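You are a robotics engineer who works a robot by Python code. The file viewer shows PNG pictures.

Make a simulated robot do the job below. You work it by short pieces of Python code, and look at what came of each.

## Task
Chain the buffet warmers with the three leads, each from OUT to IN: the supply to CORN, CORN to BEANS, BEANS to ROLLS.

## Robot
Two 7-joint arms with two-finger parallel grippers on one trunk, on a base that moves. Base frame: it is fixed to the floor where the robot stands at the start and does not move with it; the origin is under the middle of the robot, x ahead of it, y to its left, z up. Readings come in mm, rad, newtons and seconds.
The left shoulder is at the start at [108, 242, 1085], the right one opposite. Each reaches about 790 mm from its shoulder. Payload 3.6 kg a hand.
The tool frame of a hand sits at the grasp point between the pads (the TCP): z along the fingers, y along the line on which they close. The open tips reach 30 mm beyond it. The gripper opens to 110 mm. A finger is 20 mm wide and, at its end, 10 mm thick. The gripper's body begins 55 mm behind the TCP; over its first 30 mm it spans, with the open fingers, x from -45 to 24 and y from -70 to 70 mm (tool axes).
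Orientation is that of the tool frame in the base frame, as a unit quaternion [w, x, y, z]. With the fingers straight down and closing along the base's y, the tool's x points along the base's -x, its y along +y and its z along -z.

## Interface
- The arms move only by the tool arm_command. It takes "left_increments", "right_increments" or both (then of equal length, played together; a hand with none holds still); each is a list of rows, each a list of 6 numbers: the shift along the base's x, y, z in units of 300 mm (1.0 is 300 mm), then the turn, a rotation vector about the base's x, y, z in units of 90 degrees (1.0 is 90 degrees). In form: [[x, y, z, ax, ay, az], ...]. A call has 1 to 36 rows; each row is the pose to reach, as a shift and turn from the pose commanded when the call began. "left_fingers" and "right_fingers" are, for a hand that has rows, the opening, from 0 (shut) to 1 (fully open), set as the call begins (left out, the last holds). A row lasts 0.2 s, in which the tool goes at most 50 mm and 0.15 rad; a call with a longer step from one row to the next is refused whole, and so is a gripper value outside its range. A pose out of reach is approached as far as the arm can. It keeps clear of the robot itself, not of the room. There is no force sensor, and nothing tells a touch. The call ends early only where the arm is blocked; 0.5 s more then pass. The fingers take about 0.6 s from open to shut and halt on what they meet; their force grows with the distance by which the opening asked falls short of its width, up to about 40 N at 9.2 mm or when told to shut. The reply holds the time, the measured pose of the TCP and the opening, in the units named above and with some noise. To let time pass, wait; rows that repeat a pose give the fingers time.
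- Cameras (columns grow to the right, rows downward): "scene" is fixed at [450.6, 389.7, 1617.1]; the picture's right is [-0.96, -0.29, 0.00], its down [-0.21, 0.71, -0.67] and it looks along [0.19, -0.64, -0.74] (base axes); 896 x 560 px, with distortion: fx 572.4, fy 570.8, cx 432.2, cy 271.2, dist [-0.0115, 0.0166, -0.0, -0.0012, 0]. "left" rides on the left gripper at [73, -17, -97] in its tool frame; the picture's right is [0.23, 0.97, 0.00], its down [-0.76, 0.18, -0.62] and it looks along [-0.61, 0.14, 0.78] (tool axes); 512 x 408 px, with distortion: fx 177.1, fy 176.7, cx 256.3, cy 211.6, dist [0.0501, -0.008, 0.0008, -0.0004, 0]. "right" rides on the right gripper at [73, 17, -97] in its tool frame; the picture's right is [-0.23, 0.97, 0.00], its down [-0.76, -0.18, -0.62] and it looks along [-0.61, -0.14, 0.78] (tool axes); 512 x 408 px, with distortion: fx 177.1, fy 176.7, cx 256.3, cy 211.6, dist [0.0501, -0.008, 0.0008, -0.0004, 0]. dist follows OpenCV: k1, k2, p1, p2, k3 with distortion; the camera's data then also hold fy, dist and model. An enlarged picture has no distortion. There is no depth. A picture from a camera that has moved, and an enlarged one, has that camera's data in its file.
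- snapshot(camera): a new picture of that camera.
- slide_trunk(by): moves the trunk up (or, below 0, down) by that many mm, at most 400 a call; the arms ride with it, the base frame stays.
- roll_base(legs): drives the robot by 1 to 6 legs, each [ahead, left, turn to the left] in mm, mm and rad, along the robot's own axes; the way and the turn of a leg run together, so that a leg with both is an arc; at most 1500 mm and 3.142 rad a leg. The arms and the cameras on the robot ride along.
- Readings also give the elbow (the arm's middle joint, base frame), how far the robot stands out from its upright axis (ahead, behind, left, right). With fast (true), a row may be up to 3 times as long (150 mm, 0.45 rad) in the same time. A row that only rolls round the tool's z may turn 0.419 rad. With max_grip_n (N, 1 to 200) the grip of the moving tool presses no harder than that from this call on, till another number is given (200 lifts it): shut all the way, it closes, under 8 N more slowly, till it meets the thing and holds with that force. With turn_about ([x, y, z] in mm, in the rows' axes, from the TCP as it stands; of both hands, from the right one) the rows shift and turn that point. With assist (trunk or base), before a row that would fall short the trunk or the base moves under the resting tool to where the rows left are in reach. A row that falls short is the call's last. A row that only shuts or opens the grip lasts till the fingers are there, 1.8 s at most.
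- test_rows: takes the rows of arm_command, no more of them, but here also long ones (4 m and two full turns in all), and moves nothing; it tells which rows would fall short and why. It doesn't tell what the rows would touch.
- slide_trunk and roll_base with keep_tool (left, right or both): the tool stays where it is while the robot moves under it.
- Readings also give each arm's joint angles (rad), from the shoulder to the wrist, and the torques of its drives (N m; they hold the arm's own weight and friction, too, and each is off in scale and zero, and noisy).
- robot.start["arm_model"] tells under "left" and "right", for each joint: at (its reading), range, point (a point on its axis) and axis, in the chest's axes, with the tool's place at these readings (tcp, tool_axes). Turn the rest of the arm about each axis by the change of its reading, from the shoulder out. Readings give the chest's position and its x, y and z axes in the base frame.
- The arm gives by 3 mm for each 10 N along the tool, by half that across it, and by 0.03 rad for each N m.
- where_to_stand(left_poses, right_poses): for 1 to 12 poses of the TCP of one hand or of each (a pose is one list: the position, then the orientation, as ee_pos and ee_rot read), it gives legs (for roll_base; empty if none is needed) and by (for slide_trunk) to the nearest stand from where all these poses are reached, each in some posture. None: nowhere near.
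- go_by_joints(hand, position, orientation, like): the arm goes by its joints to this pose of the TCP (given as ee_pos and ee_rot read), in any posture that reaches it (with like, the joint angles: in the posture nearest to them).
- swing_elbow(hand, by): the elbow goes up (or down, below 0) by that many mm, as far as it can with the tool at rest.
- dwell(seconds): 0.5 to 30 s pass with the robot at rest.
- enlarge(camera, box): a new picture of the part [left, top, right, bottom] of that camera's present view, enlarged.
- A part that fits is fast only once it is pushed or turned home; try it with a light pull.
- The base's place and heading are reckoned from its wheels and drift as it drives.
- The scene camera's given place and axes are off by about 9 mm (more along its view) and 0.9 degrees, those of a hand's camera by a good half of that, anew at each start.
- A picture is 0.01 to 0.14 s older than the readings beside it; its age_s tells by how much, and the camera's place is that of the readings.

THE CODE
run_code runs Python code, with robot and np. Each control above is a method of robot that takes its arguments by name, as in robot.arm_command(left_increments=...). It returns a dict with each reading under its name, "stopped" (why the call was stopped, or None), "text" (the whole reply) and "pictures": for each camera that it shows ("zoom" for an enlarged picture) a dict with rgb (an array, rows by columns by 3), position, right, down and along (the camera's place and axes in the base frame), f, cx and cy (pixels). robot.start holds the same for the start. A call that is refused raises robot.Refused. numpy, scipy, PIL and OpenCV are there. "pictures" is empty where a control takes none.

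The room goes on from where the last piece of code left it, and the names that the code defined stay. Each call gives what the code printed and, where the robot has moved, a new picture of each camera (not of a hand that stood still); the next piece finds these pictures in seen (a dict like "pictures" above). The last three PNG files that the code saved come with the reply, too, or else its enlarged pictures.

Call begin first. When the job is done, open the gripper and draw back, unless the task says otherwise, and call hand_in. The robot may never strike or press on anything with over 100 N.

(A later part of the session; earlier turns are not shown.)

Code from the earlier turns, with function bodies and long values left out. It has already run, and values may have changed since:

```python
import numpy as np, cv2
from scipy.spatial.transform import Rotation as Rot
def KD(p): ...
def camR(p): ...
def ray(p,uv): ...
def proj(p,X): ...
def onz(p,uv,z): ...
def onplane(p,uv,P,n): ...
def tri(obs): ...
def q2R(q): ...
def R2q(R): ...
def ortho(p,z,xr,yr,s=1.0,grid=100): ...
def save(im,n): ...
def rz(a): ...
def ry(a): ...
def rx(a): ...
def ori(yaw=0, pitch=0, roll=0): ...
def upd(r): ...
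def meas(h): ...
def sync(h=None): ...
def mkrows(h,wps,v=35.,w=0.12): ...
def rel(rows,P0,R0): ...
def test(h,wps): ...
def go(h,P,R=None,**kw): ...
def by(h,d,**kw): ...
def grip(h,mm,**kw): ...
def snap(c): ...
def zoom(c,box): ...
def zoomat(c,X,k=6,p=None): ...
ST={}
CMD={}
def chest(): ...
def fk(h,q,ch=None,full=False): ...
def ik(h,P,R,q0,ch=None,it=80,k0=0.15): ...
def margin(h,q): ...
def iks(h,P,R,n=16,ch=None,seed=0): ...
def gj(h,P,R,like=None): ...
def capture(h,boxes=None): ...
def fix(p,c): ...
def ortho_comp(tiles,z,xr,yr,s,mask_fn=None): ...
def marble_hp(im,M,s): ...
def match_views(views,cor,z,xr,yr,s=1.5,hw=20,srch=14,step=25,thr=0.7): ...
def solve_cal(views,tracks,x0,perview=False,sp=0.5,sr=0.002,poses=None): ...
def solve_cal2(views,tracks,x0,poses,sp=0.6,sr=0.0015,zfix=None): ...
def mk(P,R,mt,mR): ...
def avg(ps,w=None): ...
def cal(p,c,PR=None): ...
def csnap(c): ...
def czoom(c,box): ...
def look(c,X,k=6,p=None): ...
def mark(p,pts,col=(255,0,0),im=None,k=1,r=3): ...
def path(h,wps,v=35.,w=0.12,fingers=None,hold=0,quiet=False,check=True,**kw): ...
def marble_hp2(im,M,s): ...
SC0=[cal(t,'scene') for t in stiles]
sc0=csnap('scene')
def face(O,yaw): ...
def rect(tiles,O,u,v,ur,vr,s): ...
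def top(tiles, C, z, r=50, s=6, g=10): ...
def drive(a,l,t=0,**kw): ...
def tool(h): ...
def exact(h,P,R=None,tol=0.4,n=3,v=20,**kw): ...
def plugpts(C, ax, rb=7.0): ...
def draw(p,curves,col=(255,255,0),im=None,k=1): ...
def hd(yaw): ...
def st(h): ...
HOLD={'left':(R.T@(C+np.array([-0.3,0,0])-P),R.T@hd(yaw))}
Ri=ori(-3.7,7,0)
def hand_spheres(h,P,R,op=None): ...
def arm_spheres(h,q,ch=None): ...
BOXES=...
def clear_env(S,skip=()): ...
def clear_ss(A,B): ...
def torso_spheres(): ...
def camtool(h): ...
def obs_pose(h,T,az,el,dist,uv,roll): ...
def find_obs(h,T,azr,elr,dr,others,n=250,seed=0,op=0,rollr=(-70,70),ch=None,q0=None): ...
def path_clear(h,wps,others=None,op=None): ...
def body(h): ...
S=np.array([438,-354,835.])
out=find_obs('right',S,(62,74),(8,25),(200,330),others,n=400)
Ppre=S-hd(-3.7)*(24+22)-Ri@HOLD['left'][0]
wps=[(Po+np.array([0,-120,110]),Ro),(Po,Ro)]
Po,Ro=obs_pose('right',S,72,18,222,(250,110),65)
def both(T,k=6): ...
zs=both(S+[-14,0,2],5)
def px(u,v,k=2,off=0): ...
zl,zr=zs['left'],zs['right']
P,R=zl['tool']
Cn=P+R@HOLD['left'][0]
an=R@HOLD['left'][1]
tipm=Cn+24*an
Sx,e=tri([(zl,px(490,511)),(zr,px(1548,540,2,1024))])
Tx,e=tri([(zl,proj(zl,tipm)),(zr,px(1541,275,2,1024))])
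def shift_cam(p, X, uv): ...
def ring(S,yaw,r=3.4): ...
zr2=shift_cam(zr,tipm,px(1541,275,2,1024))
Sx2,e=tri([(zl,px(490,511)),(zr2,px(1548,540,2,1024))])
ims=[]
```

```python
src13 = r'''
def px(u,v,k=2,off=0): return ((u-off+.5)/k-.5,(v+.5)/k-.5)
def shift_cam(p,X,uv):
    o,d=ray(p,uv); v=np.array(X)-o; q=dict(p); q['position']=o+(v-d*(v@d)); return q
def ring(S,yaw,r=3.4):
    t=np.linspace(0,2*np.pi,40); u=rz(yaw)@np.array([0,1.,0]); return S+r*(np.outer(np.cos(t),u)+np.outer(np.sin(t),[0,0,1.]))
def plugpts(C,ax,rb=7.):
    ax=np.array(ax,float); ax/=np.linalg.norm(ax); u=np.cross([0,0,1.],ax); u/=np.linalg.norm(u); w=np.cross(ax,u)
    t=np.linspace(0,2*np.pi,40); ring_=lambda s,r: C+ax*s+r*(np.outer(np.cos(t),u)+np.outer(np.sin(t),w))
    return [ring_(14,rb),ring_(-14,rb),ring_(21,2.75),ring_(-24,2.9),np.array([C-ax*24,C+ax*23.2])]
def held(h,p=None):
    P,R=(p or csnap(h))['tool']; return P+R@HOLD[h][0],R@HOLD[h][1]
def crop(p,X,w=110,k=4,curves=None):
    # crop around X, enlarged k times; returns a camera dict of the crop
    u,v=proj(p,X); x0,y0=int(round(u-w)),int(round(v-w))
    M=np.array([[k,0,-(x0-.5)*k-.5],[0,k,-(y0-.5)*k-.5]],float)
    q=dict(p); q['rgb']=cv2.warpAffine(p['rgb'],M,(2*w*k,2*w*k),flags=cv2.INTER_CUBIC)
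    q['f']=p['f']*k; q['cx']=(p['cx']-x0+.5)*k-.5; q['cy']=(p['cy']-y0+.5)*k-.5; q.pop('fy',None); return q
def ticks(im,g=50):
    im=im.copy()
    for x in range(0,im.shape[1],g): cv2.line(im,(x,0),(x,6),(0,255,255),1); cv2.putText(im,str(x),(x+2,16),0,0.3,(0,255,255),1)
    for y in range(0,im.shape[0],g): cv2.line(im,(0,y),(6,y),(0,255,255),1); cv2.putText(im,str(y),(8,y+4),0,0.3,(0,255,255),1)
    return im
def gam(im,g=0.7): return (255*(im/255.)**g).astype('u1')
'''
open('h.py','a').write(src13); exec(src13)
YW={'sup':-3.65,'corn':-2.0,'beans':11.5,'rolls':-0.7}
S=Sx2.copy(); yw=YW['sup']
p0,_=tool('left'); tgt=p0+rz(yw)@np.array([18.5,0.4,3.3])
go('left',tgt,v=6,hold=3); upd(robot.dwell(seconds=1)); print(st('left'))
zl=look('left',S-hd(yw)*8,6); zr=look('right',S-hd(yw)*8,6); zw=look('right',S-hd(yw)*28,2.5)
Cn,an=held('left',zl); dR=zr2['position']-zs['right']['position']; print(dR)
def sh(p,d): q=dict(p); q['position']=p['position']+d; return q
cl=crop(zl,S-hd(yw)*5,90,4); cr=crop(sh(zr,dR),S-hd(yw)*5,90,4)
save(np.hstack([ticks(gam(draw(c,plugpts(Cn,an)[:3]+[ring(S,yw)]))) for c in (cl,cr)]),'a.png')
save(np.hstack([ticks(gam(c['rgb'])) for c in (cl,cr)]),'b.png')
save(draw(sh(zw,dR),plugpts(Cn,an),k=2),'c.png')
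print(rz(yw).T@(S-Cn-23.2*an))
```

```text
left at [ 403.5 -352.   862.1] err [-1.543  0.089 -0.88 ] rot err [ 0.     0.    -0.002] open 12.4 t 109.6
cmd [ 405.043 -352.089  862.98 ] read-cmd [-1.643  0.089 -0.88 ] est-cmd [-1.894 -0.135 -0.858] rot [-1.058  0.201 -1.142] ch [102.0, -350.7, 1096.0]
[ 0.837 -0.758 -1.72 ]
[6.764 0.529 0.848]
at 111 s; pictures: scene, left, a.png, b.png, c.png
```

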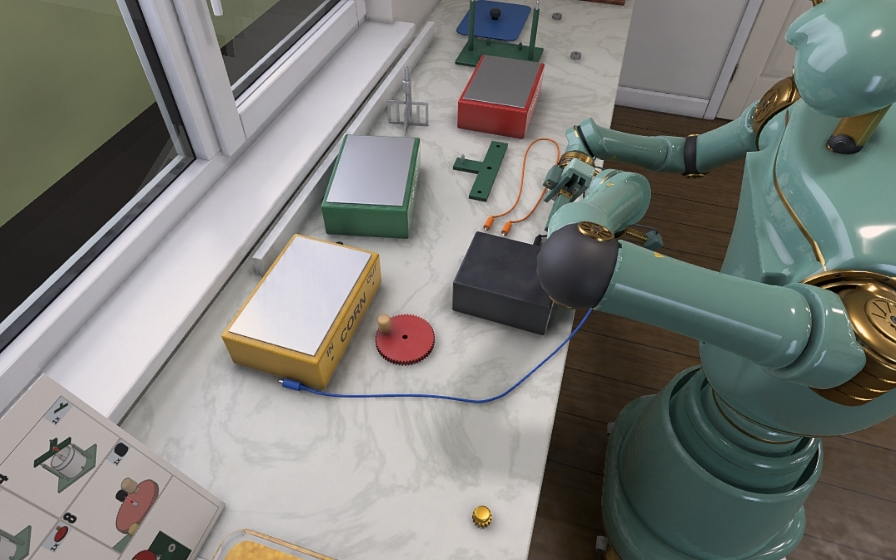

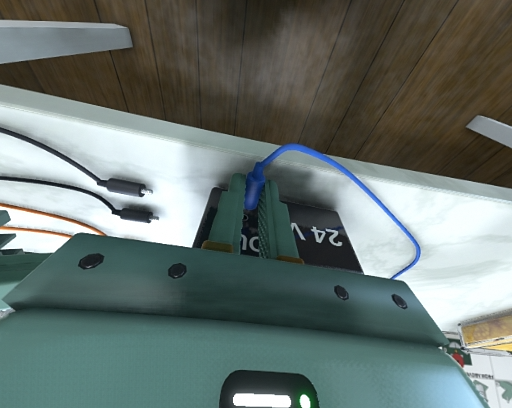

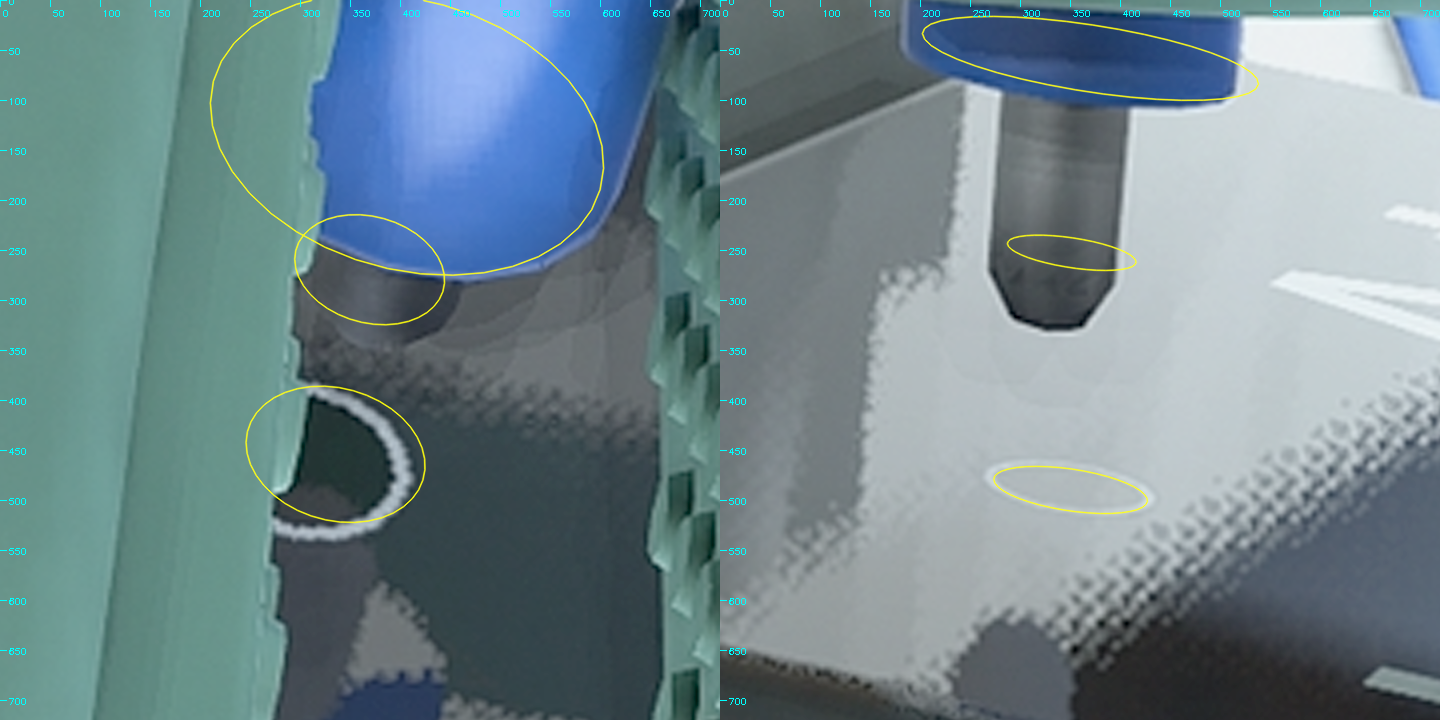

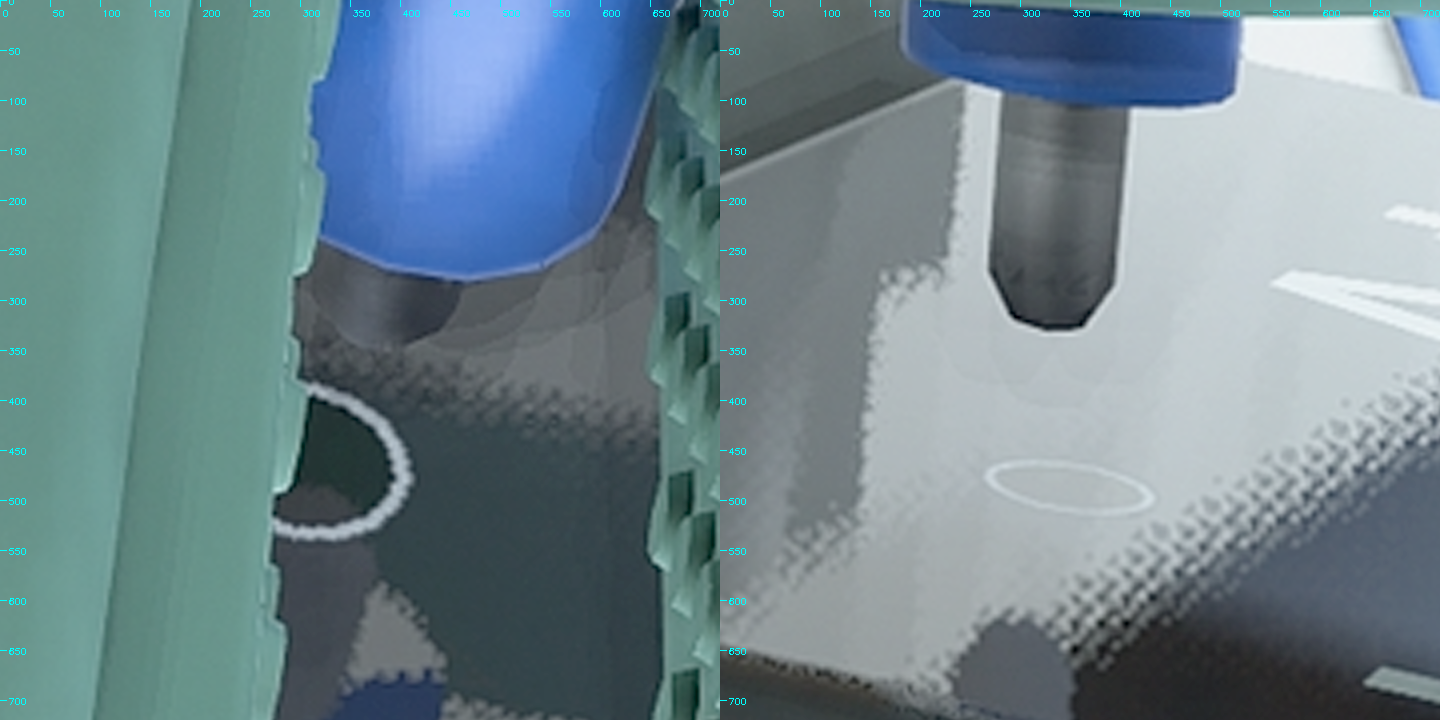

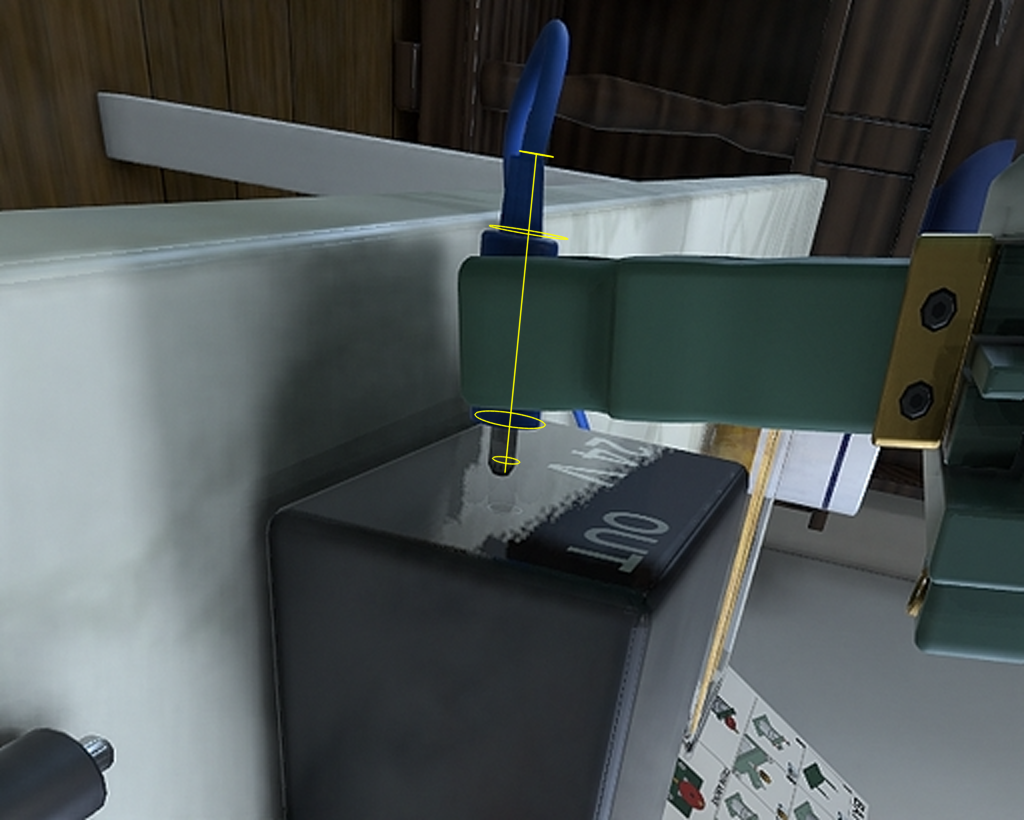

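```python
Sx,e1=tri([(cl,(312,461)),(cr,(350,488))]); Px,e2=tri([(cl,(383,267)),(cr,(333,268))])
print(Sx,e1,Px,e2,rz(yw).T@(Sx-Px), 'model ring',Cn+21*an)
w=sh(zw,dR); u=rz(yw)@np.array([0,1.,0]); f=hd(yw); up=np.array([0,0,1.])
c0=Sx-u*39.5; c0[2]=Sx[2]-37.5
P,R=zl['tool']
fing=np.array([P+R@np.array([x,-16.2,z]) for x,z in ((-10,-40),(-10,30),(10,30),(10,-40))])
cur=[np.array([c0+f*100,c0,c0+u*139,c0+u*139+up*75,c0+up*75,c0+up*75+f*100]),np.array([c0,c0+up*75]),fing,np.array([Sx-f*60,Sx])]
save(draw(w,cur,k=2),'a.png')
```

```text
[ 437.233 -355.128  838.112] [0.22, 0.22] [ 429.27  -353.702  835.866] [0.05, 0.05] [ 8.038 -0.916  2.246] model ring [ 428.42  -354.24   836.842]
at 111 s; pictures: a.png
```

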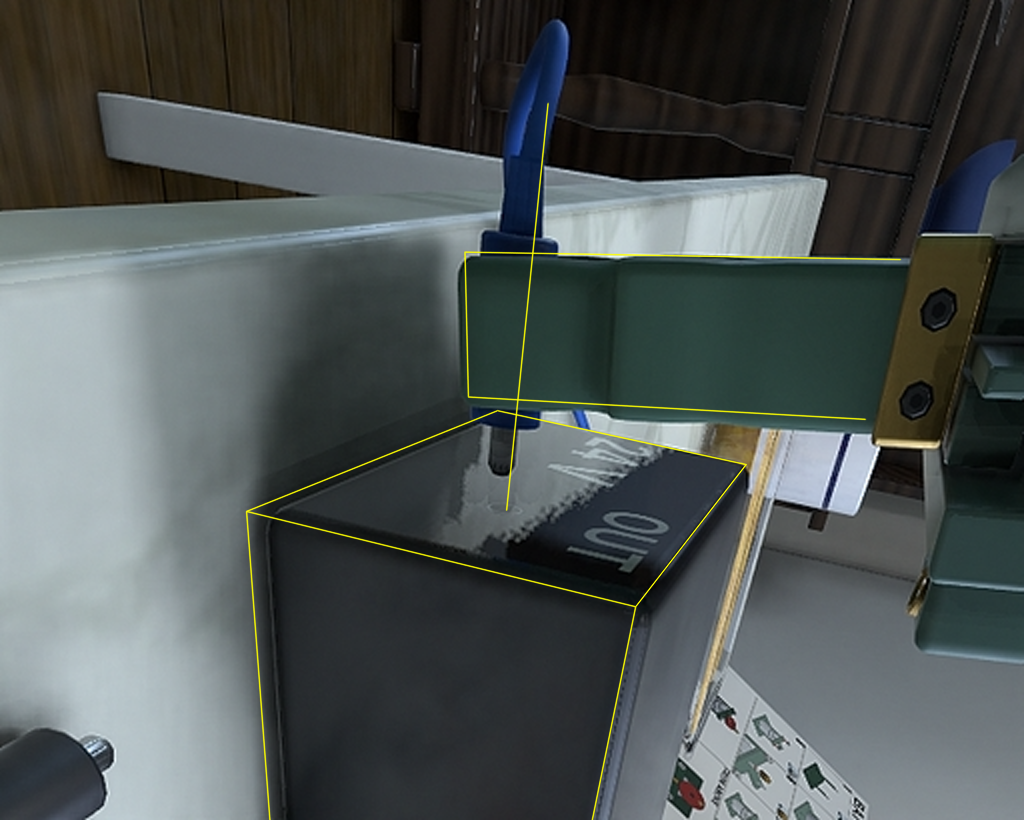

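```python
src14 = r'''
def settle(h,tgt,R=None,tol=0.45,n=5,ax=None):
    # repeat small commands until the estimated TCP is within tol of tgt (across ax)
    tgt=np.array(tgt,float); best=None
    go(h,tgt+BIAS[h],R,v=5,hold=3,quiet=True)
    for i in range(n):
        e=tgt-tool(h)[0]; ec=e if ax is None else e-ax*(e@ax)*0.6
        if np.linalg.norm(ec)<tol: break
        by(h,e*0.6,hold=2,quiet=True)
    print(h,'settled after',i,'err',tool(h)[0]-tgt,'cmd-tgt',CMD[h][0]-tgt)
def view(h,S,yw,dR=np.zeros(3),back=3,w=90,name='a.png',overlay=True):
    o='right' if h=='left' else 'left'
    zl=look(h,S-hd(yw)*8,6); zr=sh(look(o,S-hd(yw)*8,6),dR); Cn,an=held(h,zl)
    cl=crop(zl,S-hd(yw)*back,w,4); cr=crop(zr,S-hd(yw)*back,w,4)
    save(np.hstack([ticks(gam(draw(c,plugpts(Cn,an)[:3]+[ring(S,yw,3.8)]) if overlay else c['rgb'])) for c in (cl,cr)]),name)
    print('model S-tip',rz(yw).T@(S-Cn-23.2*an)); return cl,cr
def sh(p,d): q=dict(p); q['position']=p['position']+d; return q
'''
open('h.py','a').write(src14); exec(src14)
BIAS={'left':np.zeros(3),'right':np.zeros(3)}
P,R=zl['tool']
a2=Rot.from_rotvec(-u*np.radians(2.0)).apply(an); print(a2)
HOLD['left']=(R.T@(Px-21*a2-P),R.T@a2); print(HOLD)
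S=Sx.copy()
Ri=ori(yw,5.0,0); print(Ri@HOLD['left'][1],hd(yw))
tgt=S-hd(yw)*(23.2+2.5)-Ri@HOLD['left'][0]
settle('left',tgt,Ri,ax=hd(yw))
cl,cr=view('left',S,yw,dR)
```

```text
[ 0.997 -0.064  0.035]
{'left': (array([-1.851,  0.237, 27.416]), array([-0.996,  0.001,  0.087]))}
[ 0.998 -0.062  0.   ] [ 0.998 -0.064  0.   ]
left settled after 4 err [-0.411 -0.32  -0.166] cmd-tgt [ 2.15   1.74  -0.395]
model S-tip [2.78  0.304 0.053]
at 115 s; pictures: scene, left, a.png
```

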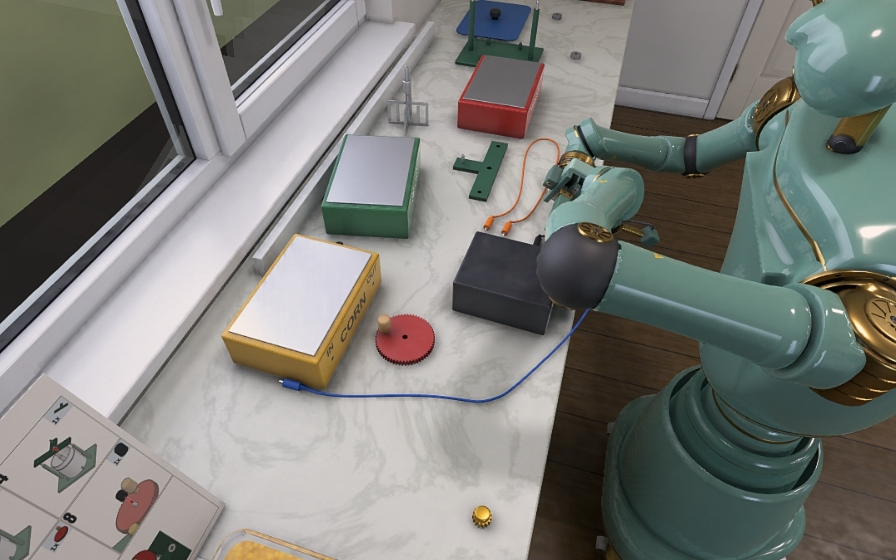

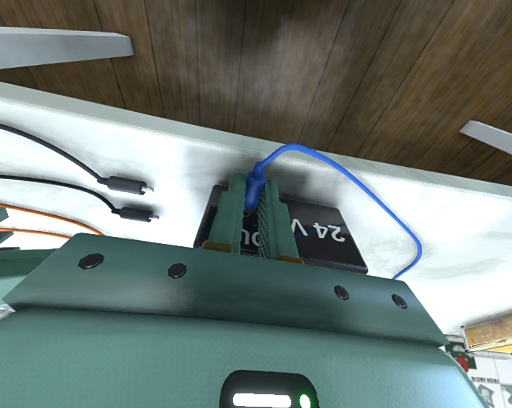

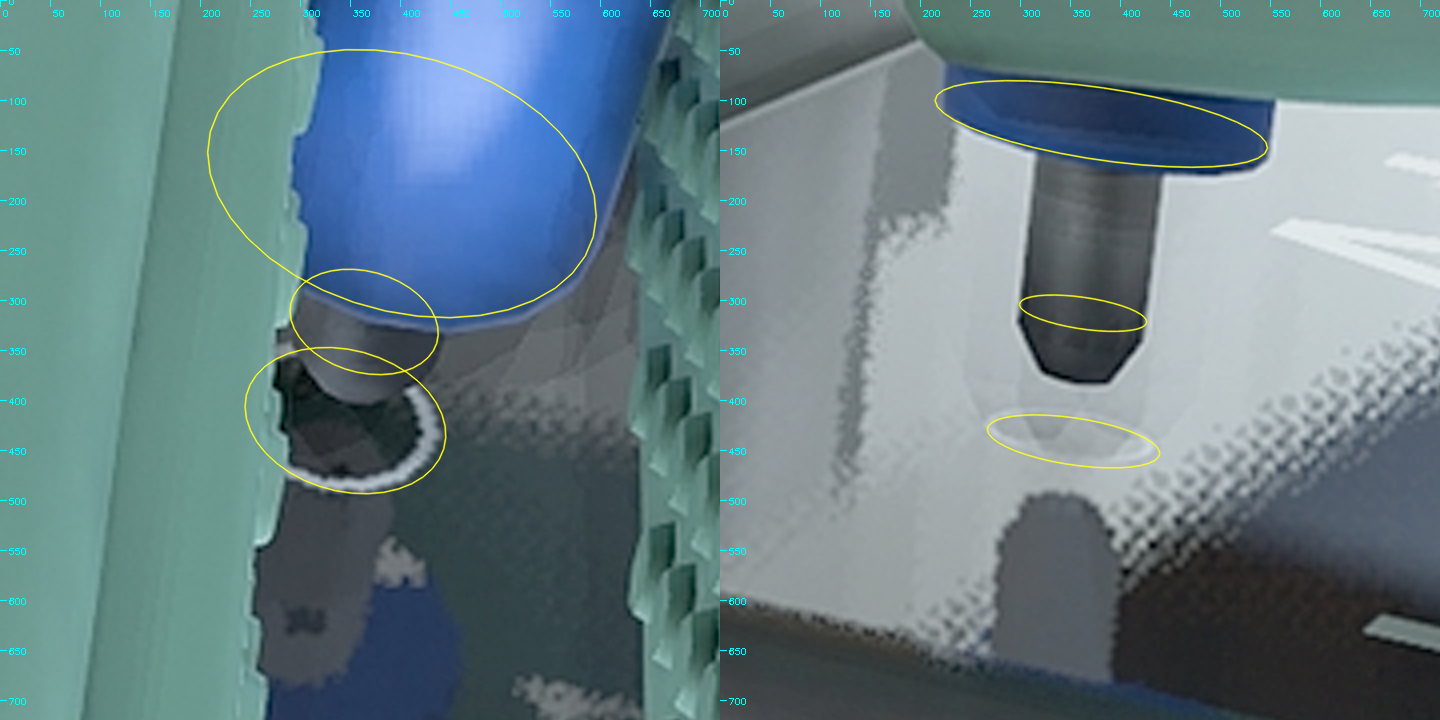

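```python
by('left',hd(yw)*6,v=2,hold=2); print(st('left'), ST['left_joint torques'])
cl,cr=view('left',S,yw,dR)
```

```text
left at [ 413.  -353.5  865.7] err [-2.483 -1.399  0.832] rot err [-0.001  0.003  0.004] open 12.4 t 116.1
cmd [ 415.483 -352.101  864.868] read-cmd [-2.483 -1.399  0.832] est-cmd [-2.898 -1.586  0.615] rot [-1.733  3.644  3.89 ] ch [101.6, -350.7, 1096.1] [14.36, 2.11, 6.52, -2.13, -0.76, -0.52, -0.12]
model S-tip [-2.646 -0.194 -0.125]
at 116 s; pictures: scene, left, a.png
```

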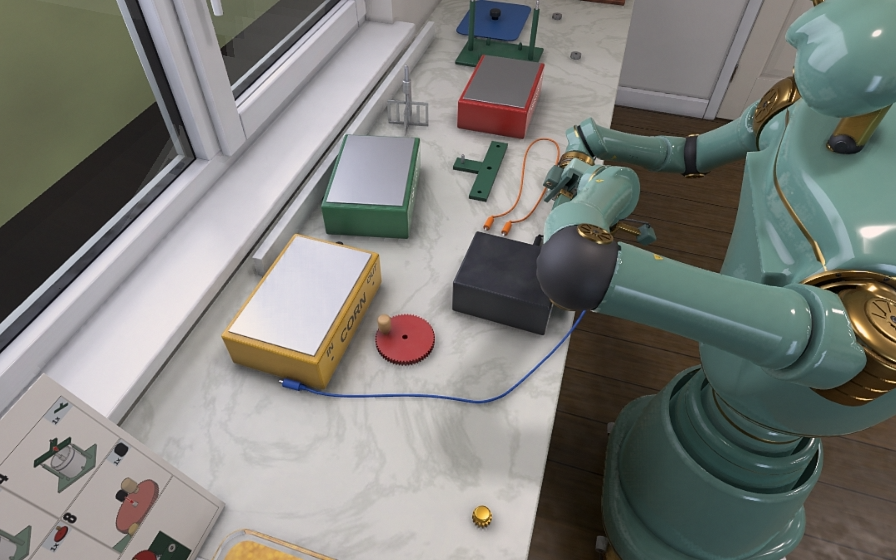

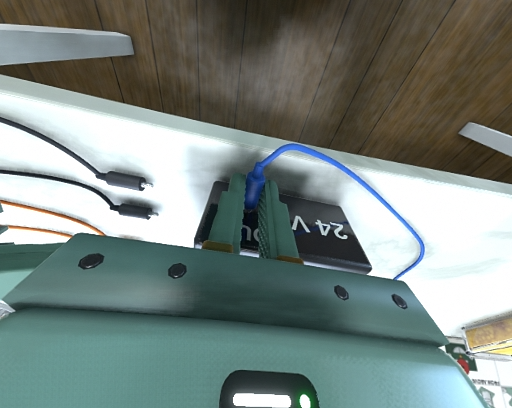

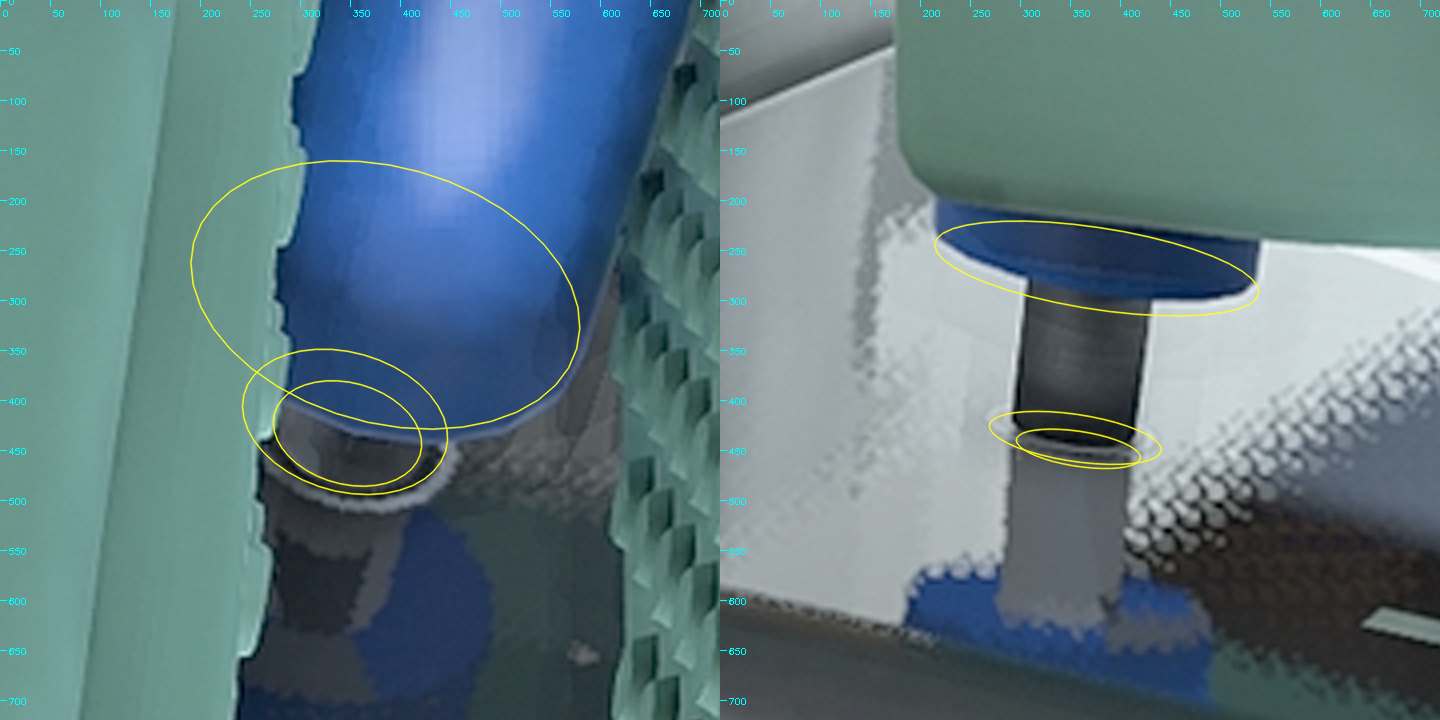

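```python
src15 = r'''
def axforce(h,ax):
    # rough push force along ax from the two wrist drives (free-air torques there are near 0 with fingers down)
    p,r,pts,axs=fk(h,ST[h+'_joint angles'],full=True); X=p+r[:,2]*27
    j=np.array([np.cross(axs[i],X-pts[i])@ax/1000 for i in (4,5)]); t=np.array(ST[h+'_joint torques'])[4:6]
    return float(j@t/(j@j))
'''
open('h.py','a').write(src15); exec(src15)
print('F',axforce('left',hd(yw)))
by('left',hd(yw)*4,v=1.5,hold=2); print(st('left'), ST['left_joint torques'],'F',axforce('left',hd(yw)))
cl,cr=view('left',S,yw,dR)
```

```text
F 4.041492870112453
left at [ 414.7 -355.5  865.7] err [-4.775 -3.144  0.832] rot err [0.001 0.009 0.002] open 12.4 t 117.2
cmd [ 419.475 -352.356  864.868] read-cmd [-4.775 -3.144  0.832] est-cmd [-4.977 -2.122  1.14 ] rot [0.901 9.293 2.43 ] ch [100.8, -350.7, 1096.4] [15.0, 2.92, 6.6, -3.61, -1.55, -0.77, -0.13] F 7.6540631607479295
model S-tip [-4.448  0.452 -0.492]
at 117 s; pictures: scene, a.png
```

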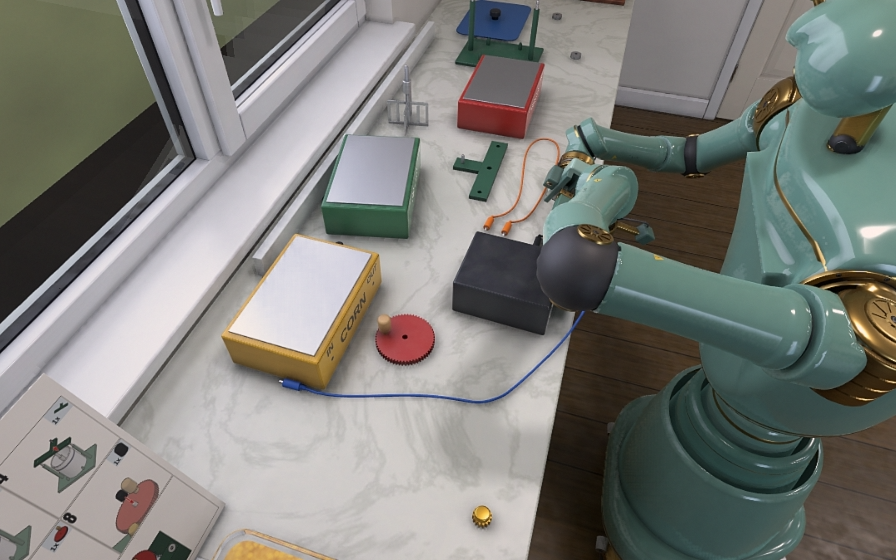

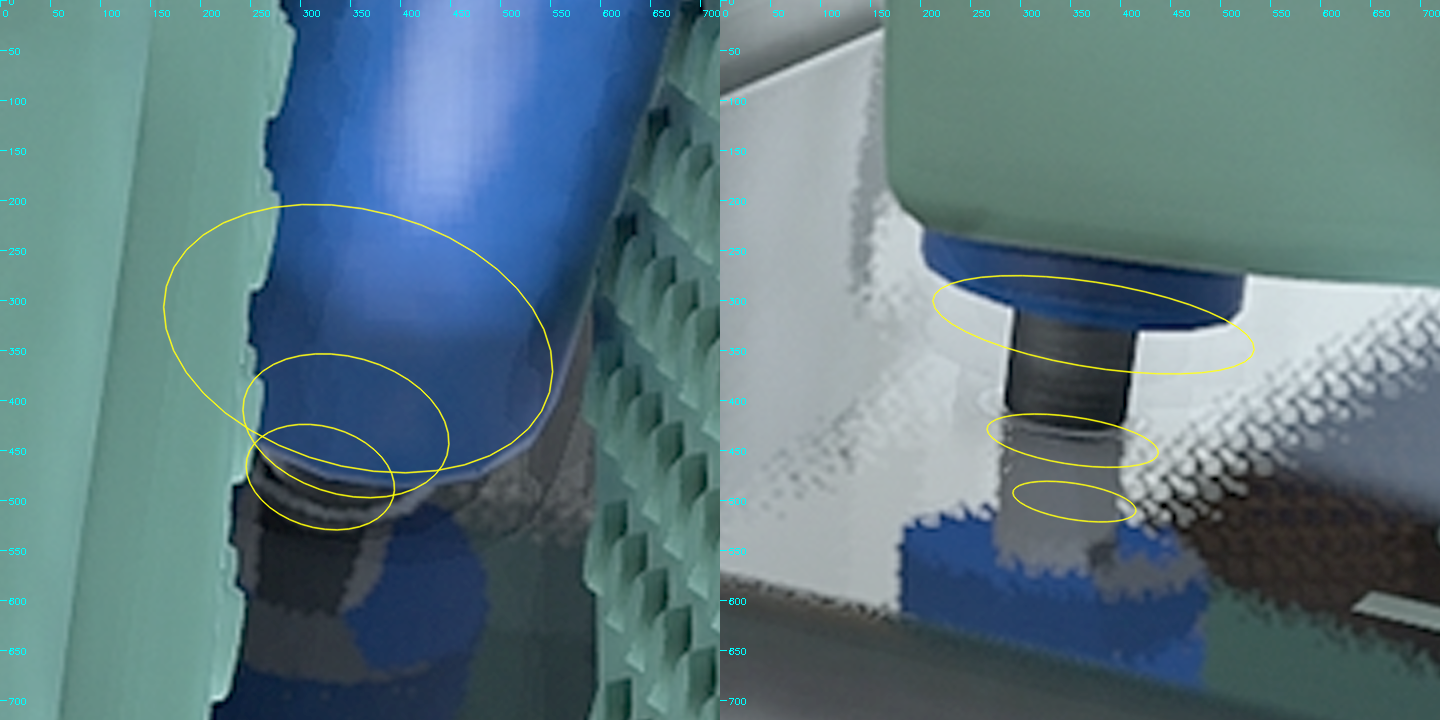

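```python
sref=czoom('scene',[440,220,590,340])
for i in range(2):
    by('left',hd(yw)*2.5,v=1.3,hold=2,quiet=True); Cn,an=held('left'); print(st('left'),'F',axforce('left',hd(yw)),'depth',-(S-Cn-23.2*an)@hd(yw))
cl,cr=view('left',S,yw,dR,overlay=False)
```

```text
cmd [ 421.97  -352.515  864.868] read-cmd [-6.97  -1.985  1.632] est-cmd [-6.947 -1.837  1.035] rot [ 1.278 12.317  2.079] ch [100.3, -350.8, 1096.5] F 10.956163234267065 depth 4.879682908261689
cmd [ 424.465 -352.674  864.868] read-cmd [-3.465 -1.926  1.232] est-cmd [-4.415 -2.302  1.15 ] rot [0.551 9.118 3.973] ch [100.6, -350.7, 1096.4] F 8.90394846366616 depth 10.025151545901007
model S-tip [-10.025   0.564  -0.508]
at 119 s; pictures: scene, left, a.png
```

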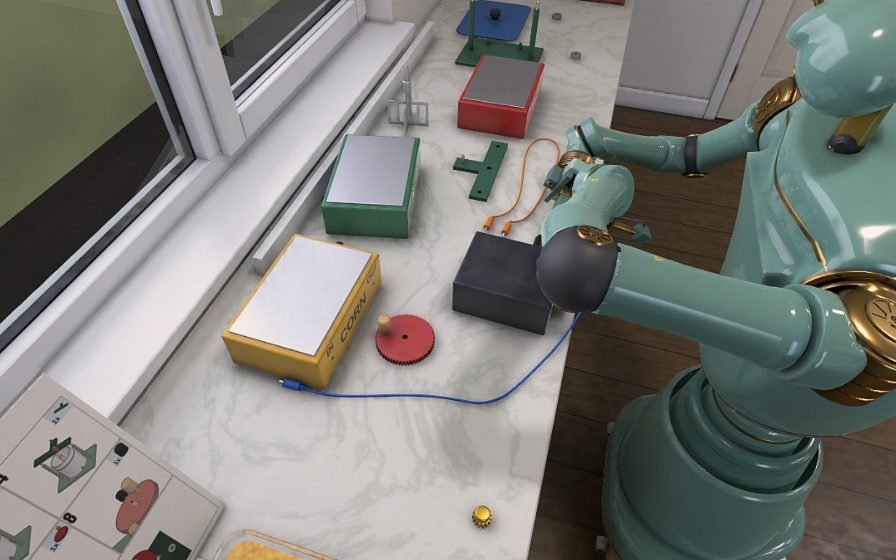

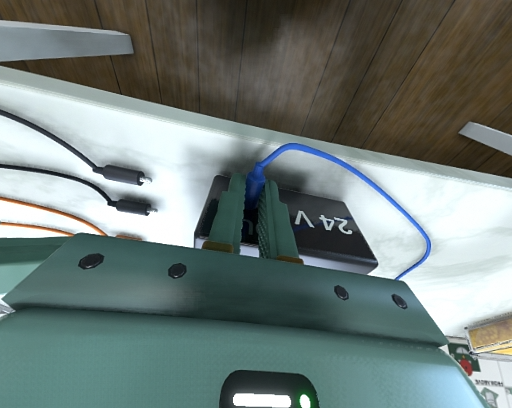

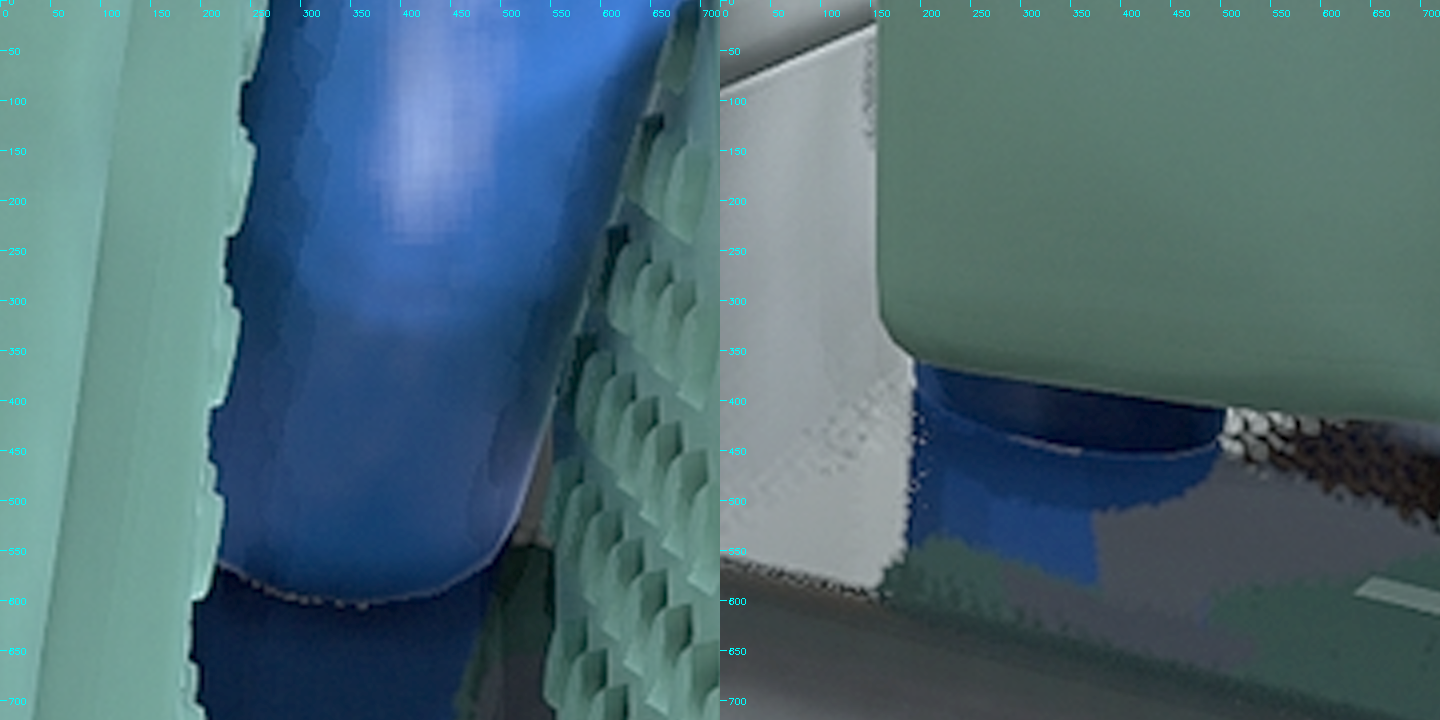

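```python
def rep(h,S,yw):
    Cn,an=held(h); F=axforce(h,hd(yw)); d=-(S-Cn-23.2*an)@hd(yw); print('F %.1f depth %.2f'%(F,d),'est-cmd',rz(yw).T@(tool(h)[0]-CMD[h][0]),'open',ST[h+'_opening']); return F,d
for i in range(6):
    by('left',-hd(yw)*(2.0 if i==0 else 1.0),v=1,hold=2,quiet=True); F,d=rep('left',S,yw)
    if F<-2.2: break
cl,cr=view('left',S,yw,dR,overlay=False)
```

```text
F 3.4 depth 10.59 est-cmd [-1.952 -2.764  1.048] open 12.4
F 1.6 depth 10.26 est-cmd [-1.28  -2.127  0.796] open 12.4
F -1.9 depth 10.12 est-cmd [-0.545 -1.921  0.493] open 12.4
F -5.8 depth 10.36 est-cmd [ 0.651 -2.073  0.621] open 12.4
model S-tip [-10.361   0.01   -0.408]
at 122 s; pictures: scene, a.png
```

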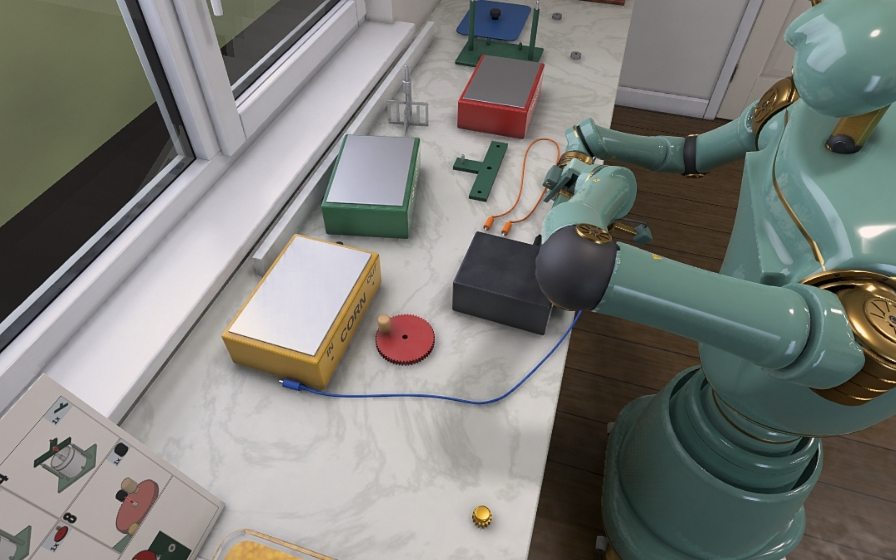

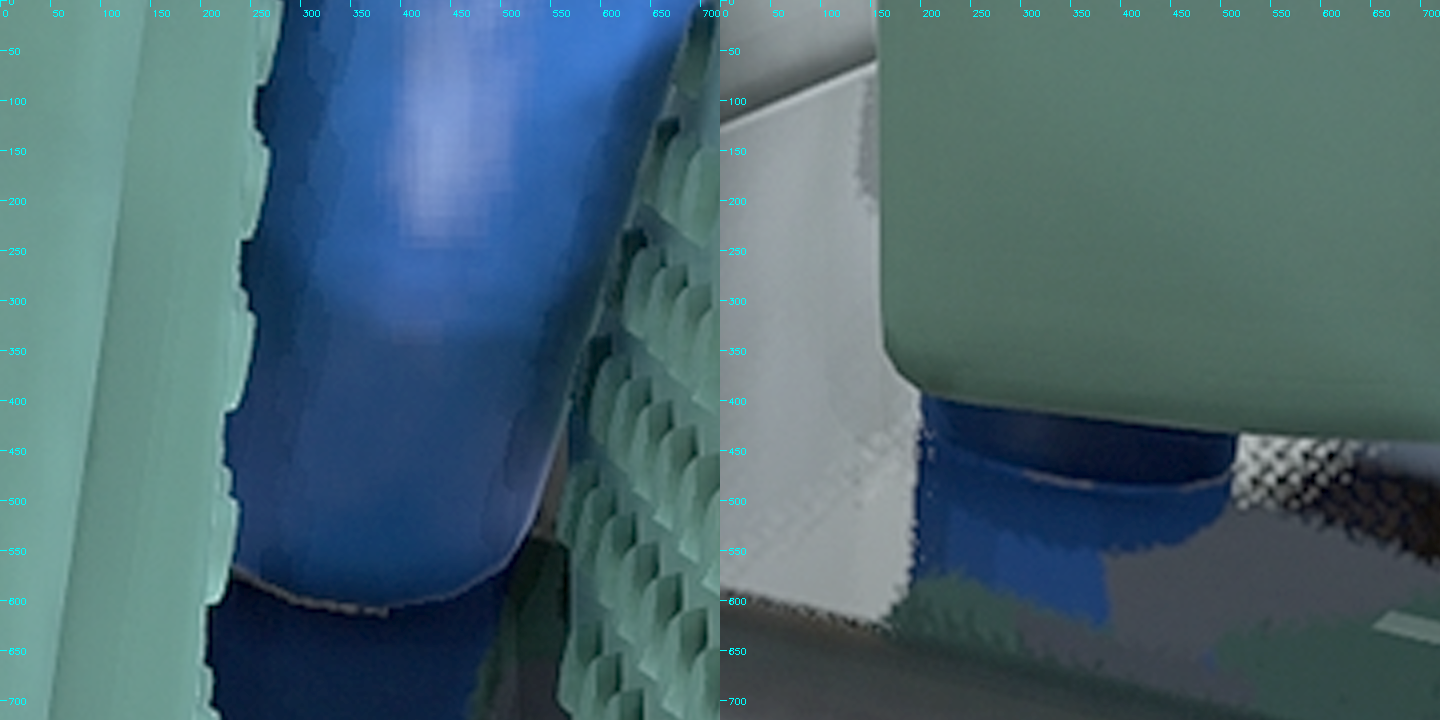

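```python
by('left',hd(yw)*2.5+rz(yw)@np.array([0,-1,0.3]),v=1,hold=2,quiet=True); rep('left',S,yw)
grip('left',28,hold=2)
by('left',np.array([-3,0,25]),v=8); by('left',np.array([-3,0,70]),v=20)
zr=look('right',S-hd(yw)*15,4); zl=look('left',S-hd(yw)*15,4)
save(np.hstack([gam(zl['rgb']),gam(zr['rgb'])]),'a.png')
z=czoom('scene',[240,330,390,424]); save(top([z],(800,-40),807,r=60,s=6),'b.png')
```

```text
F 0.3 depth 10.27 est-cmd [-1.785 -1.368  0.219] open 12.4
left at [ 420.  -354.4  864.3] err [-1.906 -0.887 -0.868] rot err [ 0.003 -0.001  0.006] open 28.5 t 124.1
left at [ 417.8 -354.8  892.3] err [-1.106 -1.287  2.132] rot err [ 0.002 -0.003  0.006] open 28.5 t 125.3
left at [ 412.7 -352.9  961.1] err [-3.206  0.613  0.932] rot err [ 0.    -0.003  0.006] open 28.5 t 126.5
at 127 s; pictures: scene, left, a.png, b.png
```

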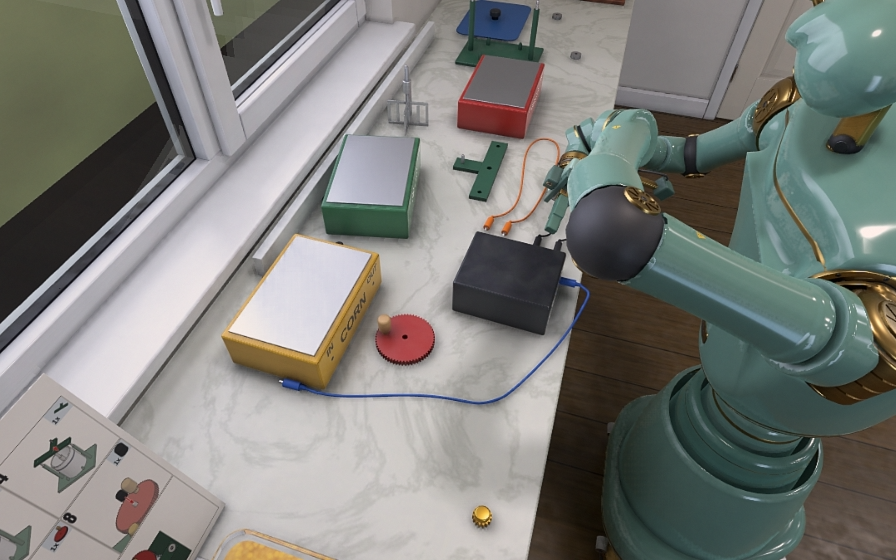

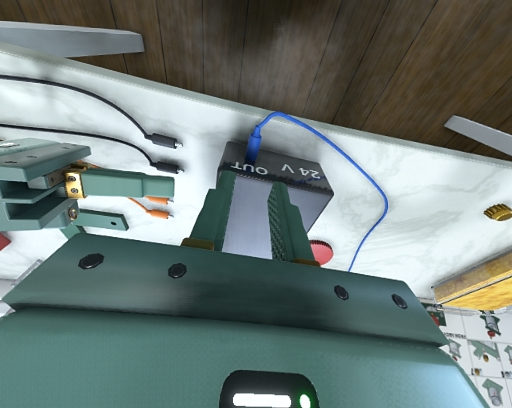

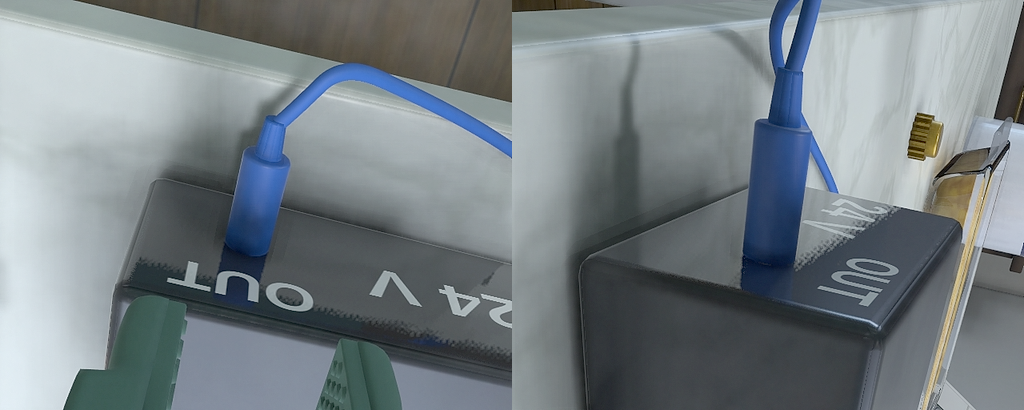

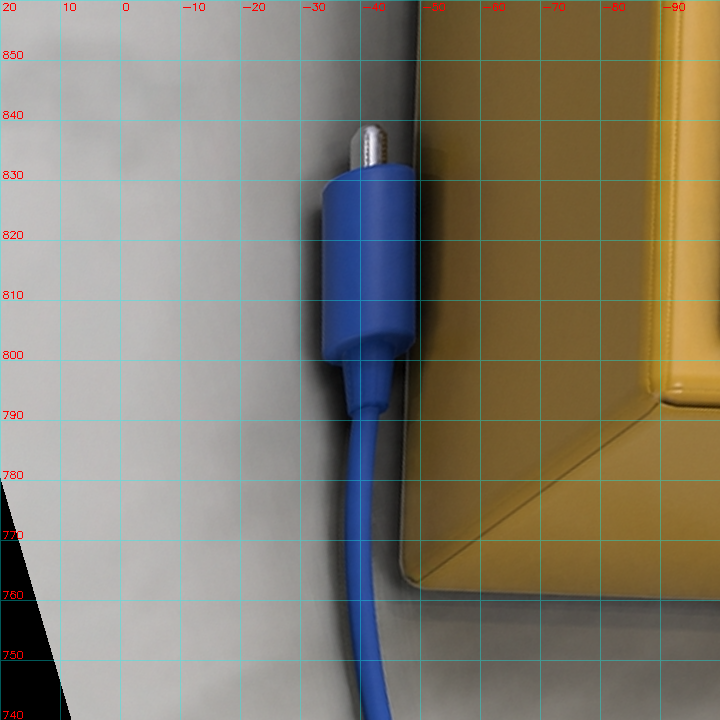

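```python
wps=[(CMD['right'][0]+np.array([20,-70,120]),None)]
print(path_clear('right',wps,body('left'))); path('right',wps,v=25)
go('left',(480,-250,990),ori(0,5))
drive(100,20)
go('left',(735,-45,930),ori(0,5),fingers=20/110,hold=2)
z=look('left',(770,-45,803),3); save(top([z],(760,-45),802.5,r=75,s=6),'a.png'); print(st('left'),ST['left_joint angles'])
```

```text
((47.98555056526411, 'sup'), 83.859881056199)
right at [ 486.9 -537.4 1004.9] err [-0.254  0.387 -1.614] rot err [-0.001  0.    -0.005] open 0.0 t 128.1
left at [ 477.8 -252.2  987.9] err [-2.2 -2.2 -2.1] rot err [-0.004  0.003 -0.004] open 28.5 t 129.5
base [114.7, -332.9, 0.001] L [576.6, -233.1, 988.9] R [585.6, -518.7, 1004.0] out [511.0, 312.0, 440.0, 564.0]
left at [737.  -42.2 931.7] err [2.  2.8 1.7] rot err [-0.     0.003  0.002] open 19.3 t 133.5
cmd [735. -45. 930.] read-cmd [2.  2.8 1.7] est-cmd [2.245 2.295 1.329] rot [-0.962  2.537  1.903] ch [199.6, -331.3, 1095.4] [1.983, 0.737, -1.752, 1.354, 2.203, -1.759, 1.155]
at 133 s; pictures: scene, right, left, a.png
```

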